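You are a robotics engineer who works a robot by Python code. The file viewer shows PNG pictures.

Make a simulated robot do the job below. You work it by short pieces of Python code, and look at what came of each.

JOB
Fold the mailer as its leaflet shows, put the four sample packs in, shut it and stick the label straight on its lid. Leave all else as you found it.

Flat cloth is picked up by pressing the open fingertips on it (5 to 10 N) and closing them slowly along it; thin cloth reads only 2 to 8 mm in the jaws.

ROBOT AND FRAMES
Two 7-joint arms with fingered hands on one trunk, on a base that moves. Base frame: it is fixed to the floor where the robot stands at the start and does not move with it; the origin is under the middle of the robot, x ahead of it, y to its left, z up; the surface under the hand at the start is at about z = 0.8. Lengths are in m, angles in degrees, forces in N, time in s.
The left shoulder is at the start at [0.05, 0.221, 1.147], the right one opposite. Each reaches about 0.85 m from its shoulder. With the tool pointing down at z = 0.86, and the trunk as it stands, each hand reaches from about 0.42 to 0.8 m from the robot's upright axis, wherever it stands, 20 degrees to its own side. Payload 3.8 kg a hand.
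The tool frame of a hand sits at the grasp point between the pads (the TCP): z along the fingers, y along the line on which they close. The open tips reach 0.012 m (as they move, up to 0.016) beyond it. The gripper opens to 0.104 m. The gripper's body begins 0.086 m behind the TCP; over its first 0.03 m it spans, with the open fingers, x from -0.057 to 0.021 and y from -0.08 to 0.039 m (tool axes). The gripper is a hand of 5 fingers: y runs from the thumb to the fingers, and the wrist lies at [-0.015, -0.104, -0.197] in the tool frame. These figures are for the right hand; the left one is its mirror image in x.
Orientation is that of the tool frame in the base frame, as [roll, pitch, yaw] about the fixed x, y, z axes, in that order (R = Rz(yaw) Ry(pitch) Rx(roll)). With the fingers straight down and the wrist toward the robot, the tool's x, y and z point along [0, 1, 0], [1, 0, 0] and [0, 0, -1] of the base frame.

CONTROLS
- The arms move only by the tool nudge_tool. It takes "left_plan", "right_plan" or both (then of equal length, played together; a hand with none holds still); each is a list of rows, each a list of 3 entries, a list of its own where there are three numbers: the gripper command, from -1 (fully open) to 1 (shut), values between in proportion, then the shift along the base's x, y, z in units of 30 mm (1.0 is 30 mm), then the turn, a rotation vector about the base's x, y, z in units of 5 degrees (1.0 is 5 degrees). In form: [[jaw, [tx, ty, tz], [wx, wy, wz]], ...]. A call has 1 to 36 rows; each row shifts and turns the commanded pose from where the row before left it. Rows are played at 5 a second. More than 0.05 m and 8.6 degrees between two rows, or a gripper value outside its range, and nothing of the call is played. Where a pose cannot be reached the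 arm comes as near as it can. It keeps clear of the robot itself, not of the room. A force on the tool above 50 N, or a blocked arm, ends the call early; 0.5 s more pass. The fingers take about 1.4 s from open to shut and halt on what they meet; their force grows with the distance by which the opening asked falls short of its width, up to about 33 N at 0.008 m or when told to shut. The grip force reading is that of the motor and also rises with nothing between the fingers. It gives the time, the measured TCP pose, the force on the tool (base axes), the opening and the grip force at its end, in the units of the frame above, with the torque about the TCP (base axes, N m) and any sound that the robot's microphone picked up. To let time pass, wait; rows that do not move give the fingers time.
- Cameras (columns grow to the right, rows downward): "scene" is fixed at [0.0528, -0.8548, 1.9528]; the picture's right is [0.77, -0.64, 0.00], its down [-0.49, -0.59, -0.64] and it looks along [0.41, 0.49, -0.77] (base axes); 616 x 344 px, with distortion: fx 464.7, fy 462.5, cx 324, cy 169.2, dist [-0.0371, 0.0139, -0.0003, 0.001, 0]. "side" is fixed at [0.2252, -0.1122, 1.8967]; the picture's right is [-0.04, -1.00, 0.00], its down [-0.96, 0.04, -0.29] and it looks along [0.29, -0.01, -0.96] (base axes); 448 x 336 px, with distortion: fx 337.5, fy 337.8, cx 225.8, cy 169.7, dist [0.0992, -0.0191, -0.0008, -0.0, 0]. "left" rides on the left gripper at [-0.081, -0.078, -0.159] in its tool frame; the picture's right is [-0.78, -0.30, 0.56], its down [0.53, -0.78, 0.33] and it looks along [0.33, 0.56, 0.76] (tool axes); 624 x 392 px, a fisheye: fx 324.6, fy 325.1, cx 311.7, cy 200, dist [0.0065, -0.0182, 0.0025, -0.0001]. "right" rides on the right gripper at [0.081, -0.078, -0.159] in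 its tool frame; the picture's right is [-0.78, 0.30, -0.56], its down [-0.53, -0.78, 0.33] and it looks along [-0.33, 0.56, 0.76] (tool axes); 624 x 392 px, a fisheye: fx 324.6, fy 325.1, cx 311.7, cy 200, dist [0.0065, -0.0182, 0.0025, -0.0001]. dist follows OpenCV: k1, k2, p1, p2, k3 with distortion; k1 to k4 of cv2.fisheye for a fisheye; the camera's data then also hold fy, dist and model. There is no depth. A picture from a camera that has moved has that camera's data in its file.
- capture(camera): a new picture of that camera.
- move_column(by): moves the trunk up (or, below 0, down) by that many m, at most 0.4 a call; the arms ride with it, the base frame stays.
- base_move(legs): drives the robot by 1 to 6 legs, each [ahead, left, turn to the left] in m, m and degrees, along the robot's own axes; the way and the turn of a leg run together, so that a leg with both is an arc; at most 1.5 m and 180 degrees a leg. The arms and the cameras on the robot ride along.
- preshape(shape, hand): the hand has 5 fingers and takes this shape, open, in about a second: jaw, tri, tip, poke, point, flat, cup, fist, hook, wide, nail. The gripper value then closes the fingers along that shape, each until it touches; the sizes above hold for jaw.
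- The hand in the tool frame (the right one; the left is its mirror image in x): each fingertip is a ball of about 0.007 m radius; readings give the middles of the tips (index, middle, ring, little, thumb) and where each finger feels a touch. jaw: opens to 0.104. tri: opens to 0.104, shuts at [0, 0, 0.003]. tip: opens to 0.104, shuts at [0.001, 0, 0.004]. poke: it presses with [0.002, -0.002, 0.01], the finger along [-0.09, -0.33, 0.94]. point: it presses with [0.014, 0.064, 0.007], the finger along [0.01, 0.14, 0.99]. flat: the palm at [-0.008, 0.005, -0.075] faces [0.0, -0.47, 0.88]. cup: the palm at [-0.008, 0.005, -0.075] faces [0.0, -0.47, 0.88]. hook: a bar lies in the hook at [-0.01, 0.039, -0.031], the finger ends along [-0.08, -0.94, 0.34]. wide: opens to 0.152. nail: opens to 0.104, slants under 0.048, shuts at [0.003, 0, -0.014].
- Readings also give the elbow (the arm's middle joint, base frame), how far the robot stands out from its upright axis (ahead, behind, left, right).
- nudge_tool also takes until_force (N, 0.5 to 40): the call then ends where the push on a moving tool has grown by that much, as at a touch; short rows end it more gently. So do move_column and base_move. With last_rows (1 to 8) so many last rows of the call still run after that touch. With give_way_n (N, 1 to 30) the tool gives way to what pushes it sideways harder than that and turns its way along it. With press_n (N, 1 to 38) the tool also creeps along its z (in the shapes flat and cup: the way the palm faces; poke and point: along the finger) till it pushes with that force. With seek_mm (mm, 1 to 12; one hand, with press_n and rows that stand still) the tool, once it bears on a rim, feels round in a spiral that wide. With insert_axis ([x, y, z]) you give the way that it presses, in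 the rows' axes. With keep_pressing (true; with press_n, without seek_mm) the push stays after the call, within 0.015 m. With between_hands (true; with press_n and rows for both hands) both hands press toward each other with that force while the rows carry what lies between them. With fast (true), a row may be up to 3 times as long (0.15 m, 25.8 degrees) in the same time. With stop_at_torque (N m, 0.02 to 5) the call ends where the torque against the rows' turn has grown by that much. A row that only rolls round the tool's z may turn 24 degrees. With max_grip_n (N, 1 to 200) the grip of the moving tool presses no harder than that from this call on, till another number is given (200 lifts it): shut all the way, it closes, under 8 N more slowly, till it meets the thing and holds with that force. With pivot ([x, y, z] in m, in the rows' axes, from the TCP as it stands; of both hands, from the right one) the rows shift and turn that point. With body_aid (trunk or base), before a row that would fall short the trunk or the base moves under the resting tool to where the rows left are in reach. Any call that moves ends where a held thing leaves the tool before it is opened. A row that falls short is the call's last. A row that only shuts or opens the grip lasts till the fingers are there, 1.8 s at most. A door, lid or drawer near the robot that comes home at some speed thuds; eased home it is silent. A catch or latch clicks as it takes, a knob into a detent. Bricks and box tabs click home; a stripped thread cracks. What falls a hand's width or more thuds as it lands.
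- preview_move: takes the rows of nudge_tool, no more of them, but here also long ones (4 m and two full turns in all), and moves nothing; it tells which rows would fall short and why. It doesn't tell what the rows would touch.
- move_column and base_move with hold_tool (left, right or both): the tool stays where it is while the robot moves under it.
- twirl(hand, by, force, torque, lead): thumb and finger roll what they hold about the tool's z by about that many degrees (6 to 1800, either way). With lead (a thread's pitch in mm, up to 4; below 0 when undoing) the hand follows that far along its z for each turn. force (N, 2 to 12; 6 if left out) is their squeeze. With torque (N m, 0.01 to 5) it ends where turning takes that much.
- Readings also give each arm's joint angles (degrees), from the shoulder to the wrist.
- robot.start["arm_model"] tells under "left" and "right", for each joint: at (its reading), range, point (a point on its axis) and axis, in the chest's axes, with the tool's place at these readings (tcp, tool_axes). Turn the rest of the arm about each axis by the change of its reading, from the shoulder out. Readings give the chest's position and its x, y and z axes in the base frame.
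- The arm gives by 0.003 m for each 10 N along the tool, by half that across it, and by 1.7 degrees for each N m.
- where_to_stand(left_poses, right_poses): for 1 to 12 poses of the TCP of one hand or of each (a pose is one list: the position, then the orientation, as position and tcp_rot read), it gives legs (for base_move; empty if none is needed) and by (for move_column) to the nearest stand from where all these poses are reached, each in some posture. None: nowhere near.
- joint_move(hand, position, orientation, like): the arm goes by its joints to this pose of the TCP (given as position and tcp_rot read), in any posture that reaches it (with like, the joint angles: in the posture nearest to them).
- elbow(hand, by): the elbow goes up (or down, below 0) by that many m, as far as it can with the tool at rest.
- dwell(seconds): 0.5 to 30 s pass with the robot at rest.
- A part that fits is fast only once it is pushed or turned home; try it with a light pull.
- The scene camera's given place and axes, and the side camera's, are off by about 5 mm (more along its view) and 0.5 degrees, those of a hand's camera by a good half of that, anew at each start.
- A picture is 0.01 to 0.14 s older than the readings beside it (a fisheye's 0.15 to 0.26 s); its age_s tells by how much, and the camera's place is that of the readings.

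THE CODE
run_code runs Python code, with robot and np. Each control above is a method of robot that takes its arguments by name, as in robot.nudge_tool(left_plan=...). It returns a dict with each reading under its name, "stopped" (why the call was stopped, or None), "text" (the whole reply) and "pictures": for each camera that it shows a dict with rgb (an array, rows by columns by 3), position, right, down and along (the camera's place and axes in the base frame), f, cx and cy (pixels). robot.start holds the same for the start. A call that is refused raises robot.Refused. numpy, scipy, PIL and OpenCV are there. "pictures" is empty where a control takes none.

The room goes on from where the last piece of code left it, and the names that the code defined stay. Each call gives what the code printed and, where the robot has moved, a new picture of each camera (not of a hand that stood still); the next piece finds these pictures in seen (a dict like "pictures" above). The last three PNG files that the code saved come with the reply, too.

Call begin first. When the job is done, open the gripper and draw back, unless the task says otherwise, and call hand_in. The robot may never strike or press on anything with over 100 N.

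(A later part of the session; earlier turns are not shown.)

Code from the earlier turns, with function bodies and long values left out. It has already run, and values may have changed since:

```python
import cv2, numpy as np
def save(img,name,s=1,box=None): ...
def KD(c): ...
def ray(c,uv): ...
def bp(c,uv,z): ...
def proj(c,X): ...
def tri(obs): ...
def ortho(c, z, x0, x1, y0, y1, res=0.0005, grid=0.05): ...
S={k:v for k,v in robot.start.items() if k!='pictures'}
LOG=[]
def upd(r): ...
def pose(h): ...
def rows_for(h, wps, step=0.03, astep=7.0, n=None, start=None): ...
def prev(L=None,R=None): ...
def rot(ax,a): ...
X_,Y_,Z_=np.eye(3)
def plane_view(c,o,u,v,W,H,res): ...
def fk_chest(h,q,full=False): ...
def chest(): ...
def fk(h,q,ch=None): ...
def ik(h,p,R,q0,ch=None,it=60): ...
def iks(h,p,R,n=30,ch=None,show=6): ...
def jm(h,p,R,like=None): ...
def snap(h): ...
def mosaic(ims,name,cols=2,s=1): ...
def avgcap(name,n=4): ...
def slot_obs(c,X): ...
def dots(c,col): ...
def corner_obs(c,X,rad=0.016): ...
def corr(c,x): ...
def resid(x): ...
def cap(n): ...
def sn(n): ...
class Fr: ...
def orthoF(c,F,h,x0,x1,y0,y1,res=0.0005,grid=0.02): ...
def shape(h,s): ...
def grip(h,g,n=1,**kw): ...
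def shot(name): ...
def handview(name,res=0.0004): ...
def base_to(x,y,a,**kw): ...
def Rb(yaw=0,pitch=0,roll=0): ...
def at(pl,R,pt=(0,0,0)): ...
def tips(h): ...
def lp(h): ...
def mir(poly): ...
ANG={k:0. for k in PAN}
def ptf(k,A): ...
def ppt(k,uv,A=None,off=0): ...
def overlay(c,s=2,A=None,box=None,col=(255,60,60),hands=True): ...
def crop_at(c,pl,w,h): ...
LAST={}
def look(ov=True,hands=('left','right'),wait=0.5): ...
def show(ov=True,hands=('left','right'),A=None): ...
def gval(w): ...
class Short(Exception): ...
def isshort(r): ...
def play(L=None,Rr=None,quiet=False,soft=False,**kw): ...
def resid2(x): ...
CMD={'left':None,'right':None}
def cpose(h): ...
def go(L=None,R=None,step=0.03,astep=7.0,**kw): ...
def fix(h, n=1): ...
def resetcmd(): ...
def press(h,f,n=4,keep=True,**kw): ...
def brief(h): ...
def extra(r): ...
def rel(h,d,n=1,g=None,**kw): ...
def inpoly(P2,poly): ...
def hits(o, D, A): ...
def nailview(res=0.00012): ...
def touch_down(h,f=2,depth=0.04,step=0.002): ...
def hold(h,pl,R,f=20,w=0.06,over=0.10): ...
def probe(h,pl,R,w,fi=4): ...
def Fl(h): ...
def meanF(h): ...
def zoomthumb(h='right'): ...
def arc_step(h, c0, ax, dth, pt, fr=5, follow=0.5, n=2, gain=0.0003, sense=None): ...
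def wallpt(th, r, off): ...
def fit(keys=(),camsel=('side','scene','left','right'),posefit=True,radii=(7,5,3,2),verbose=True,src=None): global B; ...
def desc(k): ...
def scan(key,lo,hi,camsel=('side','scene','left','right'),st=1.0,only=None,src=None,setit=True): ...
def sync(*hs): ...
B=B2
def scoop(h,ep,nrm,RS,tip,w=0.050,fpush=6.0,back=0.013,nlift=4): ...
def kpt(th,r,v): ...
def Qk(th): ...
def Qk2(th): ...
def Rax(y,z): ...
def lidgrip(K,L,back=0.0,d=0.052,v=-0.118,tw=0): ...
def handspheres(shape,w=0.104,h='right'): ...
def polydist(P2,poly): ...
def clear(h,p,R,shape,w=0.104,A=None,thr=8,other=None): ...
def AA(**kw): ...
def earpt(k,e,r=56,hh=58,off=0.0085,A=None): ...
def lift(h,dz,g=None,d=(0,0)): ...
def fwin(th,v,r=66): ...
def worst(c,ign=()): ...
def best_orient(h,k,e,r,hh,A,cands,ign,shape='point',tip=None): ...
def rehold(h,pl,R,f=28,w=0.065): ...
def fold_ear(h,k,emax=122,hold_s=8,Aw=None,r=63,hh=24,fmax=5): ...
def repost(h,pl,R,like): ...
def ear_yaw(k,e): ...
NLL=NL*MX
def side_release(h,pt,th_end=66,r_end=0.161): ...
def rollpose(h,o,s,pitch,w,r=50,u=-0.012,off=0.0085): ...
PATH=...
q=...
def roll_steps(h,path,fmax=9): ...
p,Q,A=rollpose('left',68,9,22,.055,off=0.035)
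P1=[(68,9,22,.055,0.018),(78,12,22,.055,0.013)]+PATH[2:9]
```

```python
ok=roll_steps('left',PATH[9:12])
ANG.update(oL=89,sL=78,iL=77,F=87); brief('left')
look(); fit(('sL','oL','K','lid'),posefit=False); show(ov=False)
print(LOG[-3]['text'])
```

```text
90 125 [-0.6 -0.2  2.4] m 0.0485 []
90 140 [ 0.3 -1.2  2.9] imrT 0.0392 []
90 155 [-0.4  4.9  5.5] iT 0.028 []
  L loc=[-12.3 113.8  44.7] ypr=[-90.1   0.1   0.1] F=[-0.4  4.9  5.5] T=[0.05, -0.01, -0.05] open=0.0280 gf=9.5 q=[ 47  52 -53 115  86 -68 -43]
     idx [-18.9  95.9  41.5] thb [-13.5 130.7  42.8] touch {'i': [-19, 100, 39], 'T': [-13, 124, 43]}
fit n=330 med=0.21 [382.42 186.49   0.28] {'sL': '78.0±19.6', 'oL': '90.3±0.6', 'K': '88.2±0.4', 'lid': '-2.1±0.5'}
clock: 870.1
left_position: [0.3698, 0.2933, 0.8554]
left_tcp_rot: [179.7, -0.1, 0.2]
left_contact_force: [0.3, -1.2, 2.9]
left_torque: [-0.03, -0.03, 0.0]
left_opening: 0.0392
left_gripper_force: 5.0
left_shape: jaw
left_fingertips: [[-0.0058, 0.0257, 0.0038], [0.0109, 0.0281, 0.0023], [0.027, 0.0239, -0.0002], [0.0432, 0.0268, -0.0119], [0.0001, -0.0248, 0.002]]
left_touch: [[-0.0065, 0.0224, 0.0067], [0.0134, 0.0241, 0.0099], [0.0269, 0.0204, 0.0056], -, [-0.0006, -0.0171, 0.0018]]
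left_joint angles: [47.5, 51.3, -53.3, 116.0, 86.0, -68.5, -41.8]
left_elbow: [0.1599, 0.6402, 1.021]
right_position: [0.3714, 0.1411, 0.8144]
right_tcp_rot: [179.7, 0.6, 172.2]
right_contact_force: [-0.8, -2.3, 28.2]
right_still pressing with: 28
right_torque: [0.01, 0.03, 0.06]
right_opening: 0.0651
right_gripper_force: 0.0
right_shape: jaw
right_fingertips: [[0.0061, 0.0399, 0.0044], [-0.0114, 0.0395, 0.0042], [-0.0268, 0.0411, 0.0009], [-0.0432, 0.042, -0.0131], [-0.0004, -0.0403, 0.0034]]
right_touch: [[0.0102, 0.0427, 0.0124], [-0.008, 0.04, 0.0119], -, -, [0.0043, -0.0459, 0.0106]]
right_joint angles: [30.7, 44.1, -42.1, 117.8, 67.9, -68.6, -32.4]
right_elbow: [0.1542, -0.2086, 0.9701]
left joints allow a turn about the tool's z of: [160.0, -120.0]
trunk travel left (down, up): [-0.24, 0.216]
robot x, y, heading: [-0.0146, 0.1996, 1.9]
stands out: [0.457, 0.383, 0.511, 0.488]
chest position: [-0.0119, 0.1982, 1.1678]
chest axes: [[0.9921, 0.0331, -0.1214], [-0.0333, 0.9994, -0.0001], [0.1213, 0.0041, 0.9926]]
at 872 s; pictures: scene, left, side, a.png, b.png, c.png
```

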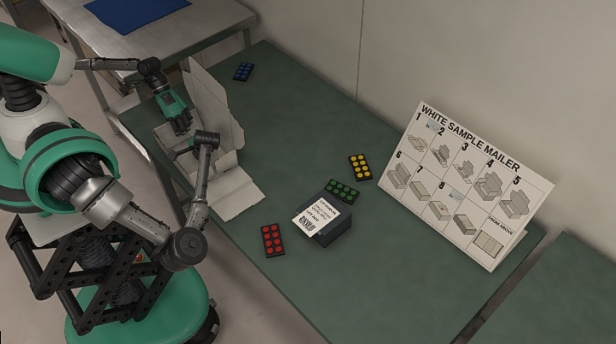

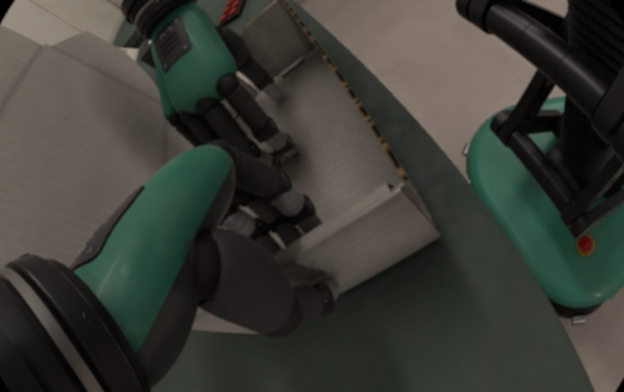

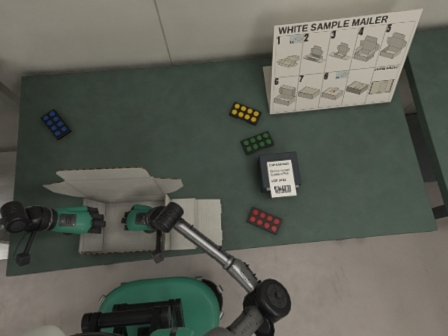

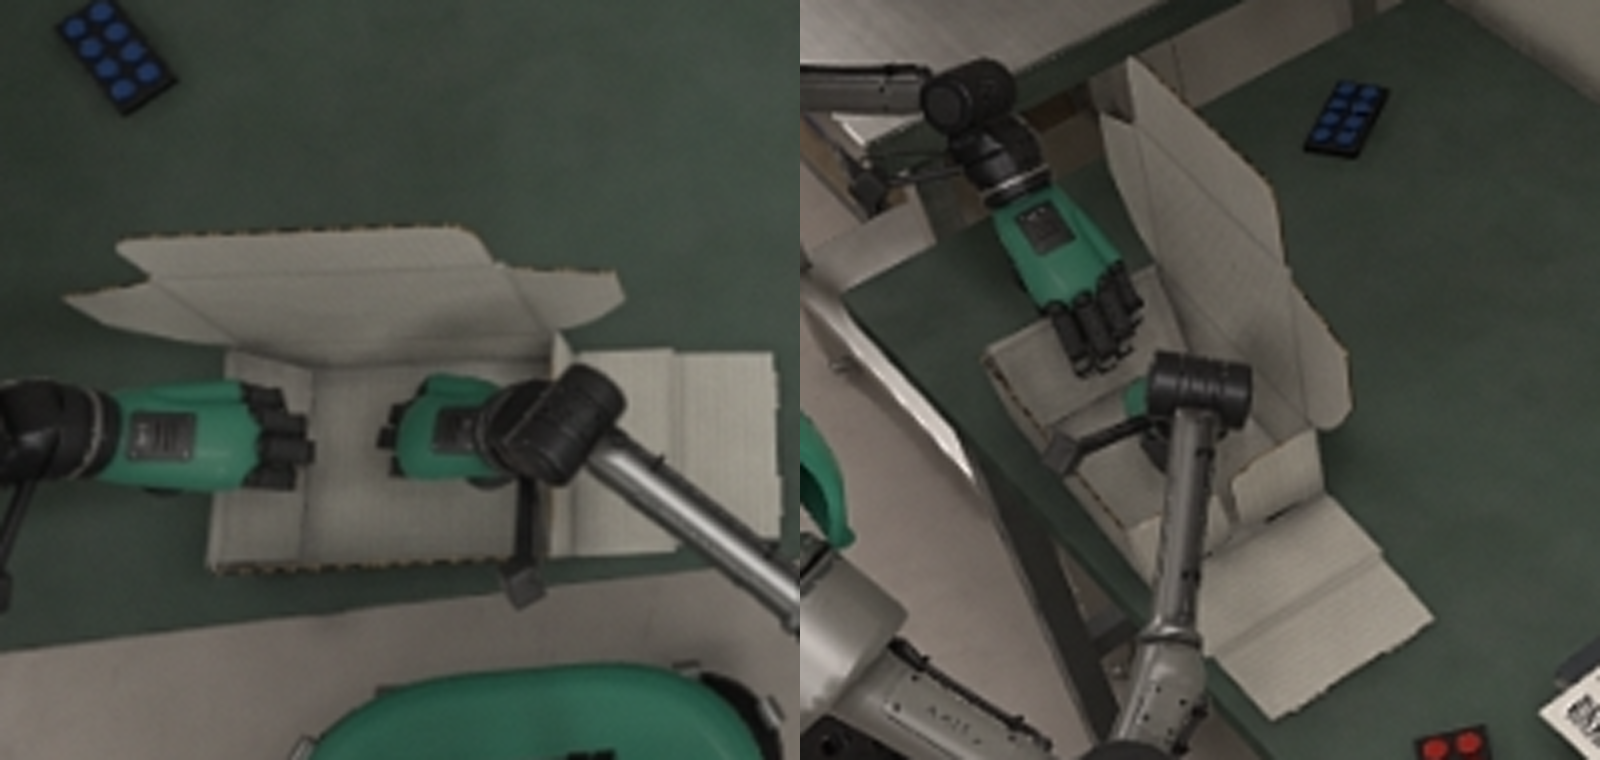

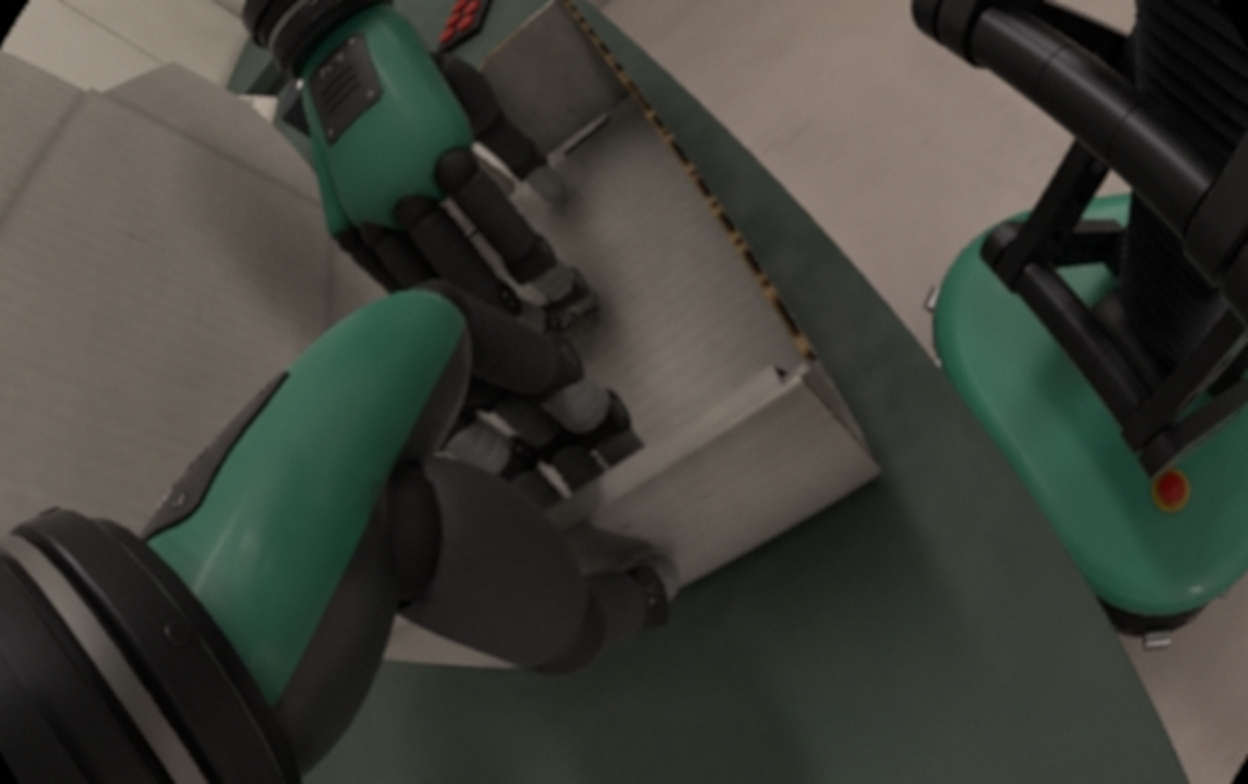

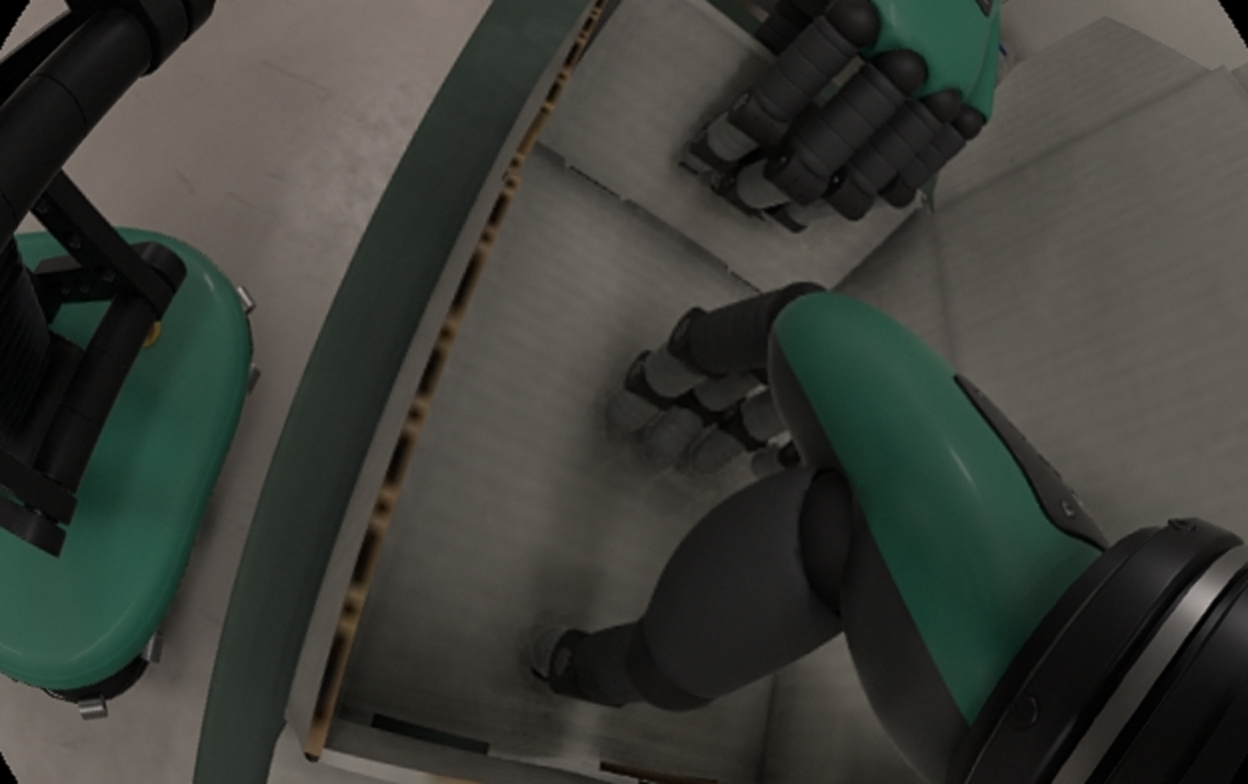

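```python
def sounds(r): return [l for l in r['text'].split('\n') if any(x in l.lower() for x in('sound','click','heard','thud','crack','microphone'))]
Q=Rb(-90,0)
for w,v,hh in ((0.020,0.1170,0.041),(0.013,0.1195,0.039),(0.007,0.121,0.038)):
    r=go(L=[(at([-0.012,v,hh],Q),Q,gval(w),4)],quiet=True,max_grip_n=25); brief('left'); print(sounds(r))
r=grip('left',1.0,3,max_grip_n=25); print(sounds(r))
ANG.update(oL=90,sL=90,iL=90,F=89)
look(ov=False)
```

```text
L loc=[-11.6 118.8  43. ] ypr=[-90.2   0.4   0.1] F=[ 0.1 -5.5  2.1] T=[-0.08, -0.04, 0.0] open=0.0217 gf=7.3 q=[ 46  52 -53 115  87 -67 -44]
     idx [-18.4 100.4  39.1] thb [-12.1 134.1  41.2] touch {'i': [-17, 106, 38], 'm': [-1, 106, 38], 'r': [16, 107, 42], 'T': [-12, 127, 41]}
[]
  L loc=[-12.9 118.5  42.5] ypr=[-90.3   0.8   0.2] F=[ 0.7 -7.5  3.8] T=[-0.18, -0.03, -0.12] open=0.0195 gf=24.6 q=[ 46  53 -53 115  87 -67 -45]
     idx [-19.5 100.8  38.8] thb [-13.  132.1  41.1] touch {'i': [-20, 105, 38], 'm': [-3, 104, 38], 'r': [15, 105, 41], 'T': [-13, 126, 40]}
[]
  L loc=[-12.6 118.7  42.3] ypr=[-90.4   0.9   0.2] F=[-1.2 -8.9  7.8] T=[-0.17, -0.01, -0.15] open=0.0195 gf=25.2 q=[ 46  53 -53 115  87 -67 -45]
     idx [-19.3 101.1  38.7] thb [-13.3 131.2  39.8] touch {'i': [-19, 105, 38], 'm': [-1, 104, 38], 'r': [14, 106, 41], 'T': [-14, 126, 40]}
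[]
  L loc=[-12.6 118.7  42.3] ypr=[-90.4   1.    0.2] F=[-0.6 -8.7  7.4] T=[-0.23, -0.07, -0.14] open=0.0196 gf=24.6 q=[ 46  53 -53 115  87 -67 -46]
     idx [-19.3 101.   38.7] thb [-13.3 131.2  39.8] touch {'i': [-20, 105, 38], 'm': [-1, 104, 38], 'r': [15, 106, 42], 'T': [-13, 127, 39]}
[]
at 878 s; pictures: scene, left, side, a.png, b.png, c.png
```

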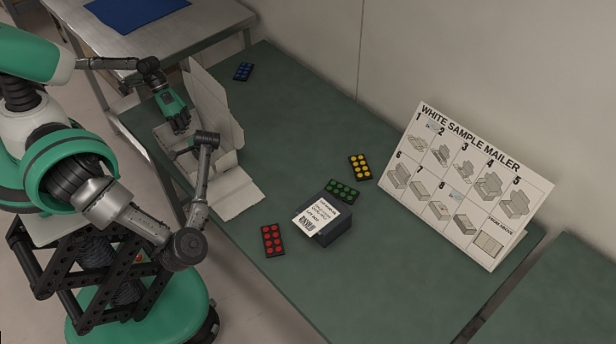

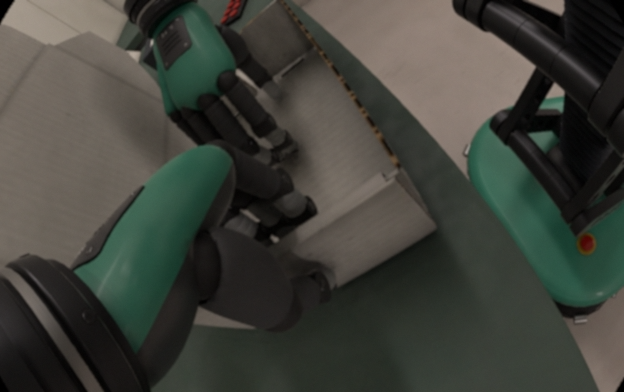

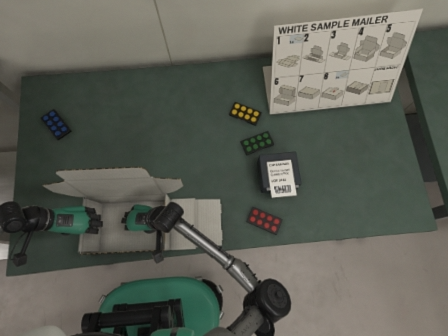

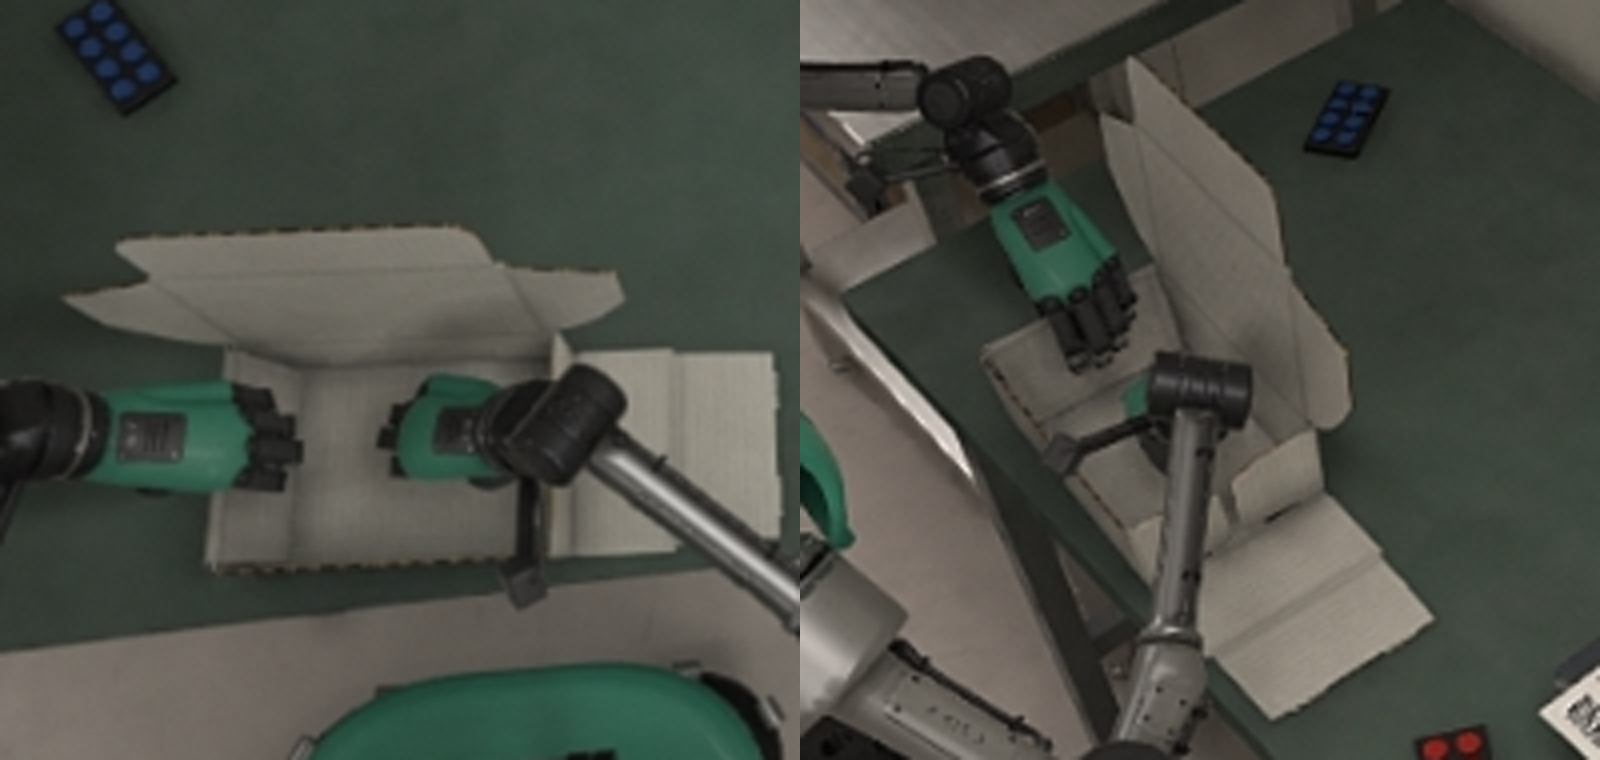

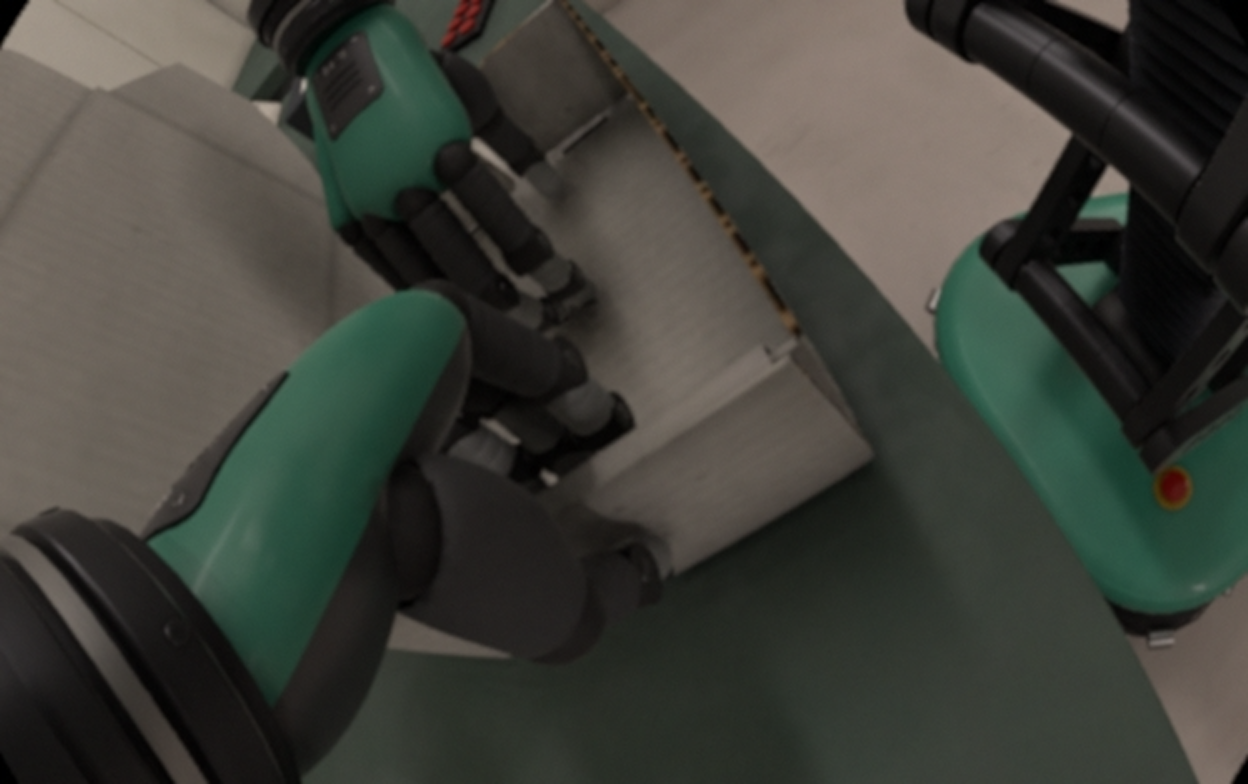

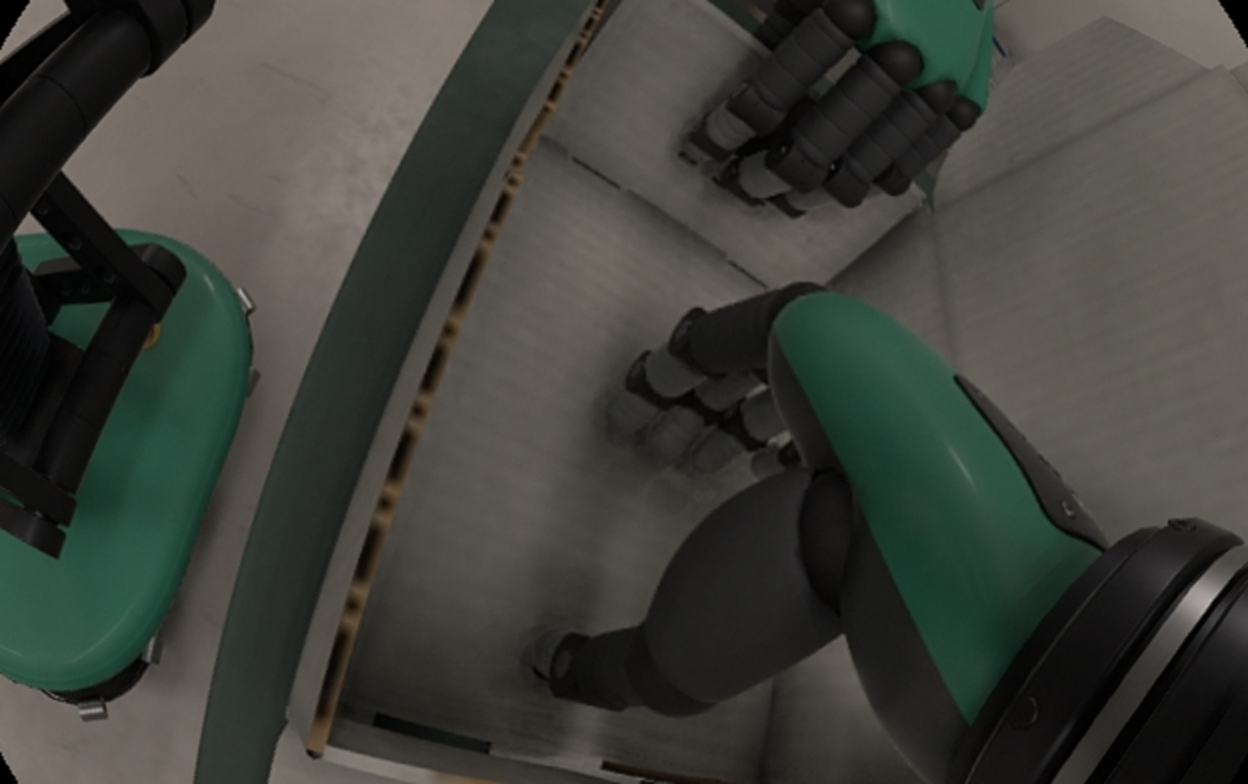

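```python
def zoom(c,pl,W,H,s=8,ov=False,A=None,gain=1.6):
    x,y=proj(c,B.w(np.array(pl,float))[None])[0]; Hh,Ww=c['rgb'].shape[:2]
    x0=int(np.clip(x-W/2,0,Ww-W)); y0=int(np.clip(y-H/2,0,Hh-H))
    im=overlay(c,s,A,(x0,y0,x0+W,y0+H)) if ov else cv2.resize(c['rgb'][y0:y0+H,x0:x0+W],None,fx=s,fy=s,interpolation=cv2.INTER_CUBIC)
    return np.clip(im.astype(float)*gain,0,255).astype(np.uint8)
A=AA(oL=88,sL=84,iL=84)
mosaic([zoom(LAST['left'],[-0.07,0.12,0.07],100,100,8),zoom(LAST['left'],[-0.07,0.12,0.07],100,100,8,True,A)],'a.png')
save(zoom(LAST['right'],[0.0,0.1,0.02],240,170,6),'b.png'); save(zoom(LAST['right'],[0.0,0.1,0.02],240,170,6,True,A),'c.png')
for a in ((88,84,84),(88,100,68),(88,120,48)):
    A=AA(oL=a[0],sL=a[1],iL=a[2]); print(a,np.round(ppt('iL',[[0,208],[0,246],[0,284],[0,287.5]],A)*1000,1).tolist())
```

```text
(88, 84, 84) [[0.0, 120.3, 80.3], [0.0, 111.1, 43.4], [0.0, 101.9, 6.5], [0.0, 101.1, 3.1]]
(88, 100, 68) [[0.0, 120.3, 78.6], [0.0, 111.1, 41.7], [0.0, 101.9, 4.9], [0.0, 101.1, 1.5]]
(88, 120, 48) [[0.0, 120.9, 76.6], [0.0, 111.7, 39.8], [0.0, 102.6, 2.9], [0.0, 101.7, -0.5]]
at 878 s; pictures: a.png, b.png, c.png
```

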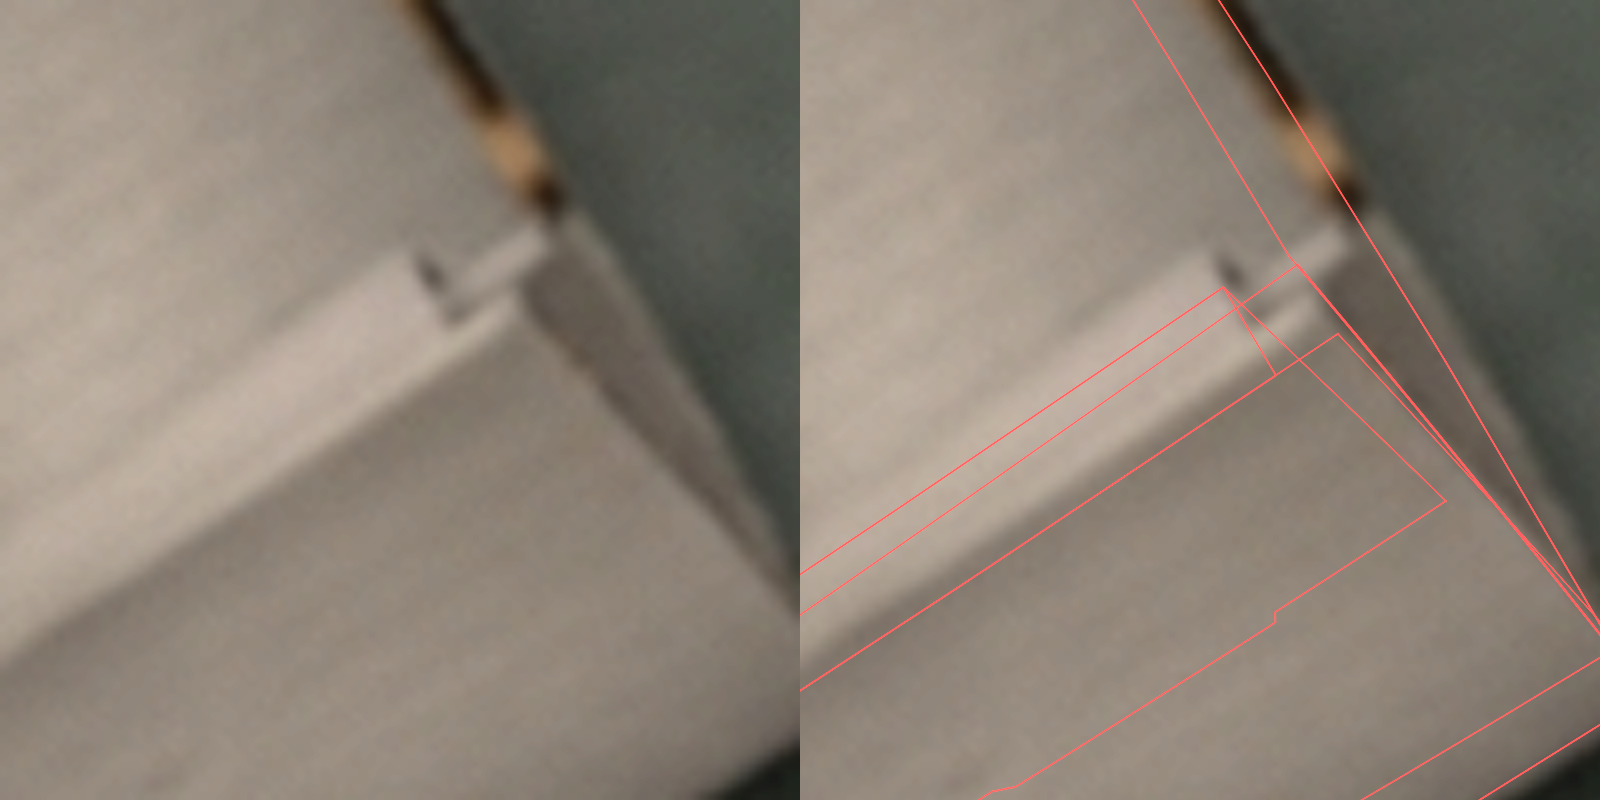

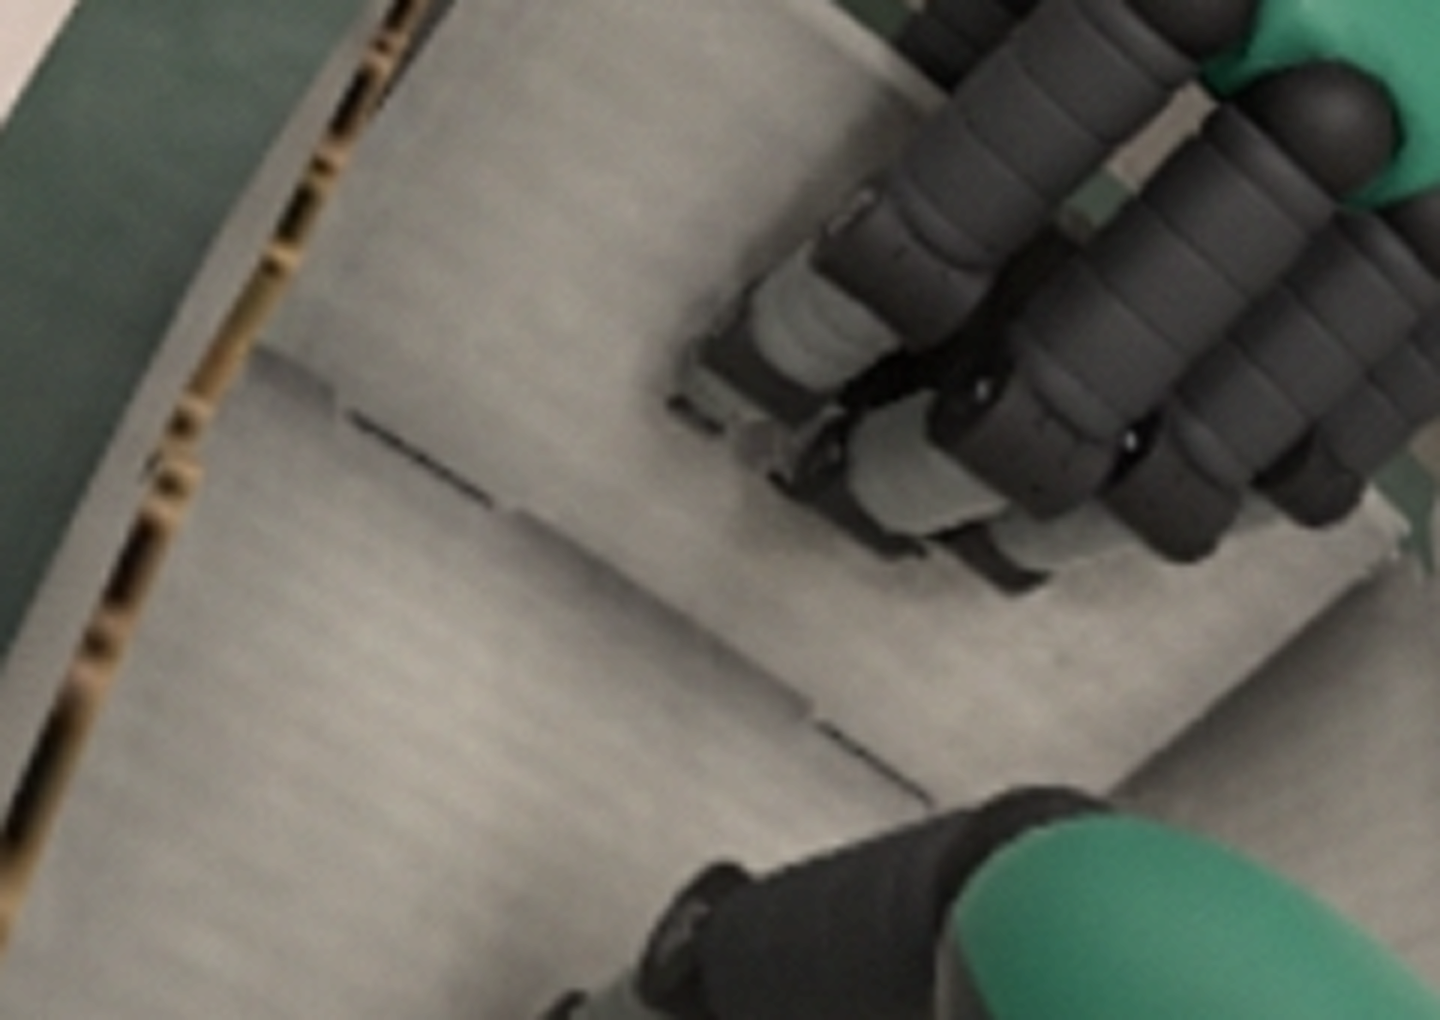

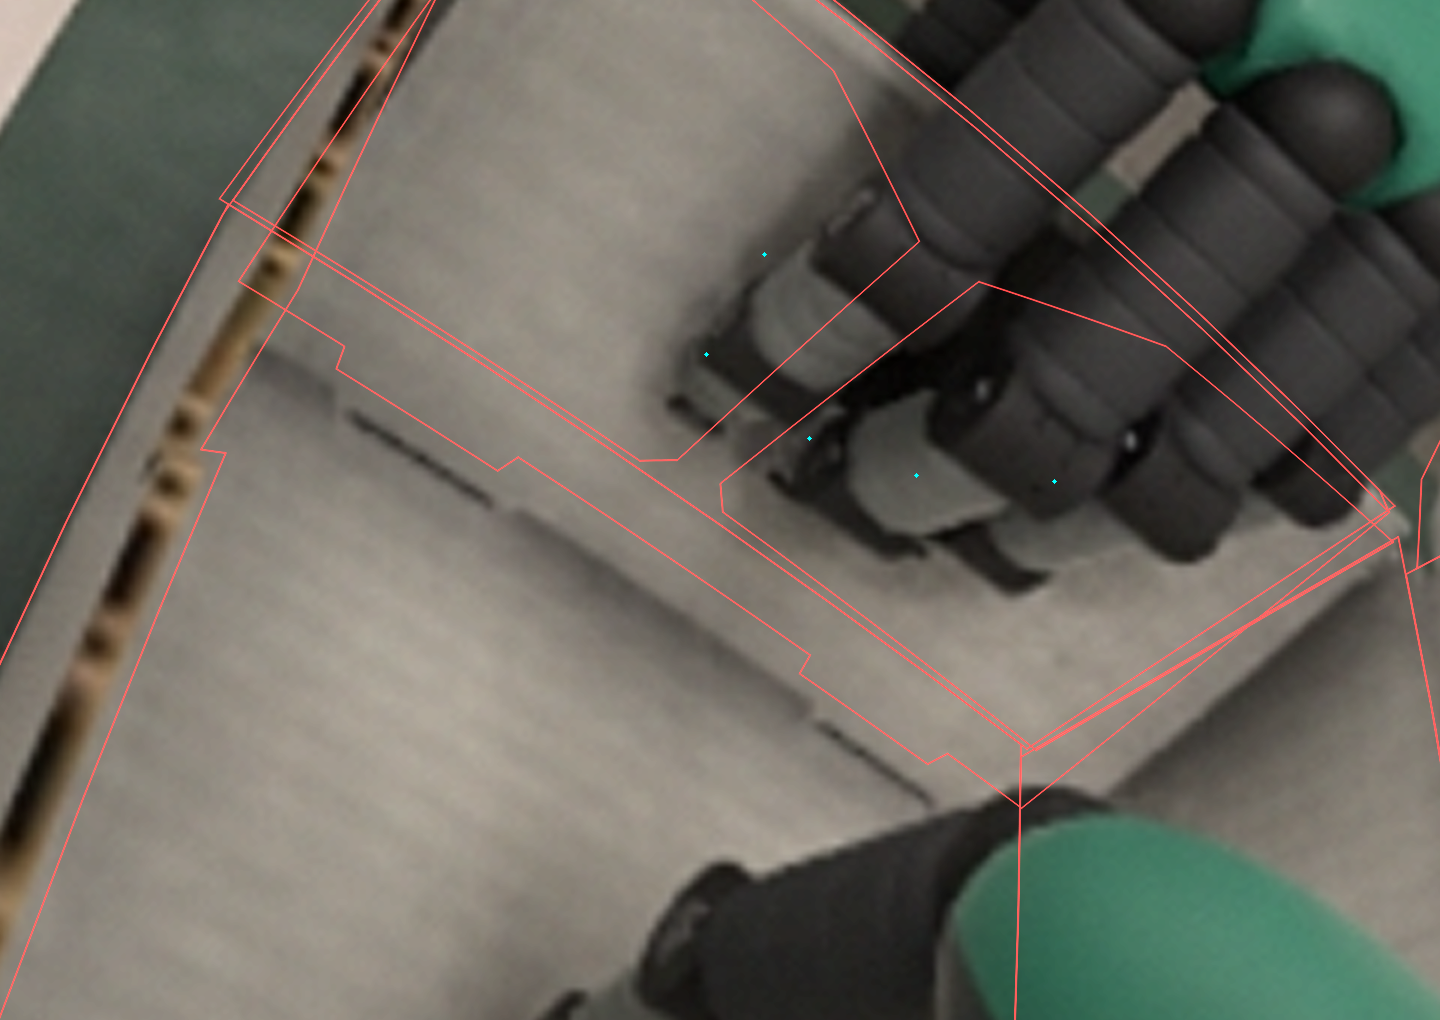

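```python
for i in range(4):
    r=rel('left',[0,-0.0003,0.0015],3,quiet=True); print(np.round(meanF('left'),1),S['left_torque'],S['left_opening'],S['left_gripper_force'],sounds(r),np.round(Fl('right'),1))
    if Fl('left')[2]<-3: break
brief('left')
for i in range(3):
    p,Q=cpose('left'); Q2=rot(B.R.apply(X_),-2.5)*Q
    r=go(L=[(p,Q2,None,3)],quiet=True); print(np.round(meanF('left'),1),S['left_torque'],S['left_opening'],S['left_gripper_force'],sounds(r))
brief('left')
look(ov=False); save(zoom(LAST['right'],[0.0,0.1,0.02],240,170,6),'c.png')
```

```text
[ 1.3 -9.4  5.3] [-0.17, -0.01, -0.15] 0.0191 25.0 [] [ 0.6  1.6 28.1]
[ 1.8 -7.8  3.4] [-0.13, -0.04, -0.04] 0.0183 24.7 [] [ 0.9  0.1 26.9]
[ 2.6 -7.7 -0.1] [-0.09, -0.03, -0.09] 0.0174 25.0 [] [-0.4  1.6 27.8]
[ 2.9 -4.5 -0. ] [0.02, 0.06, -0.01] 0.0124 25.2 [] [-0.6 -0.3 27.8]
  L loc=[-12.2 120.9  44.2] ypr=[-90.1   0.4   0. ] F=[ 3.3 -2.7  0.6] T=[0.02, 0.06, -0.01] open=0.0124 gf=25.2 q=[ 46  53 -53 115  87 -68 -45]
     idx [-20.4 108.7  41.2] thb [-13.2 131.   42.3] touch {'i': [-20, 114, 41], 'm': [-3, 113, 42], 'r': [15, 114, 45], 'l': [30, 115, 56], 'T': [-14, 126, 42]}
[-0.8 -2.7 -0.5] [0.04, 0.03, -0.13] 0.0091 25.3 []
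[-0.2 -0.5 -3.4] [0.07, 0.06, -0.16] 0.0083 25.6 []
[-1.2 -1.2 -1.4] [0.12, 0.09, -0.17] 0.008 25.0 []
  L loc=[-11.6 121.7  42.7] ypr=[-90.2   7.3  -0.2] F=[-1.4 -0.8 -1.7] T=[0.12, 0.09, -0.17] open=0.0080 gf=25.0 q=[ 43  56 -51 114  95 -62 -52]
     idx [-15.6 111.8  41.2] thb [-12.  130.7  38.6] touch {'i': [-17, 117, 40], 'm': [-2, 116, 42], 'r': [16, 115, 45], 'l': [31, 117, 56], 'T': [-11, 125, 38]}
at 889 s; pictures: scene, left, side, a.png, b.png, c.png
```

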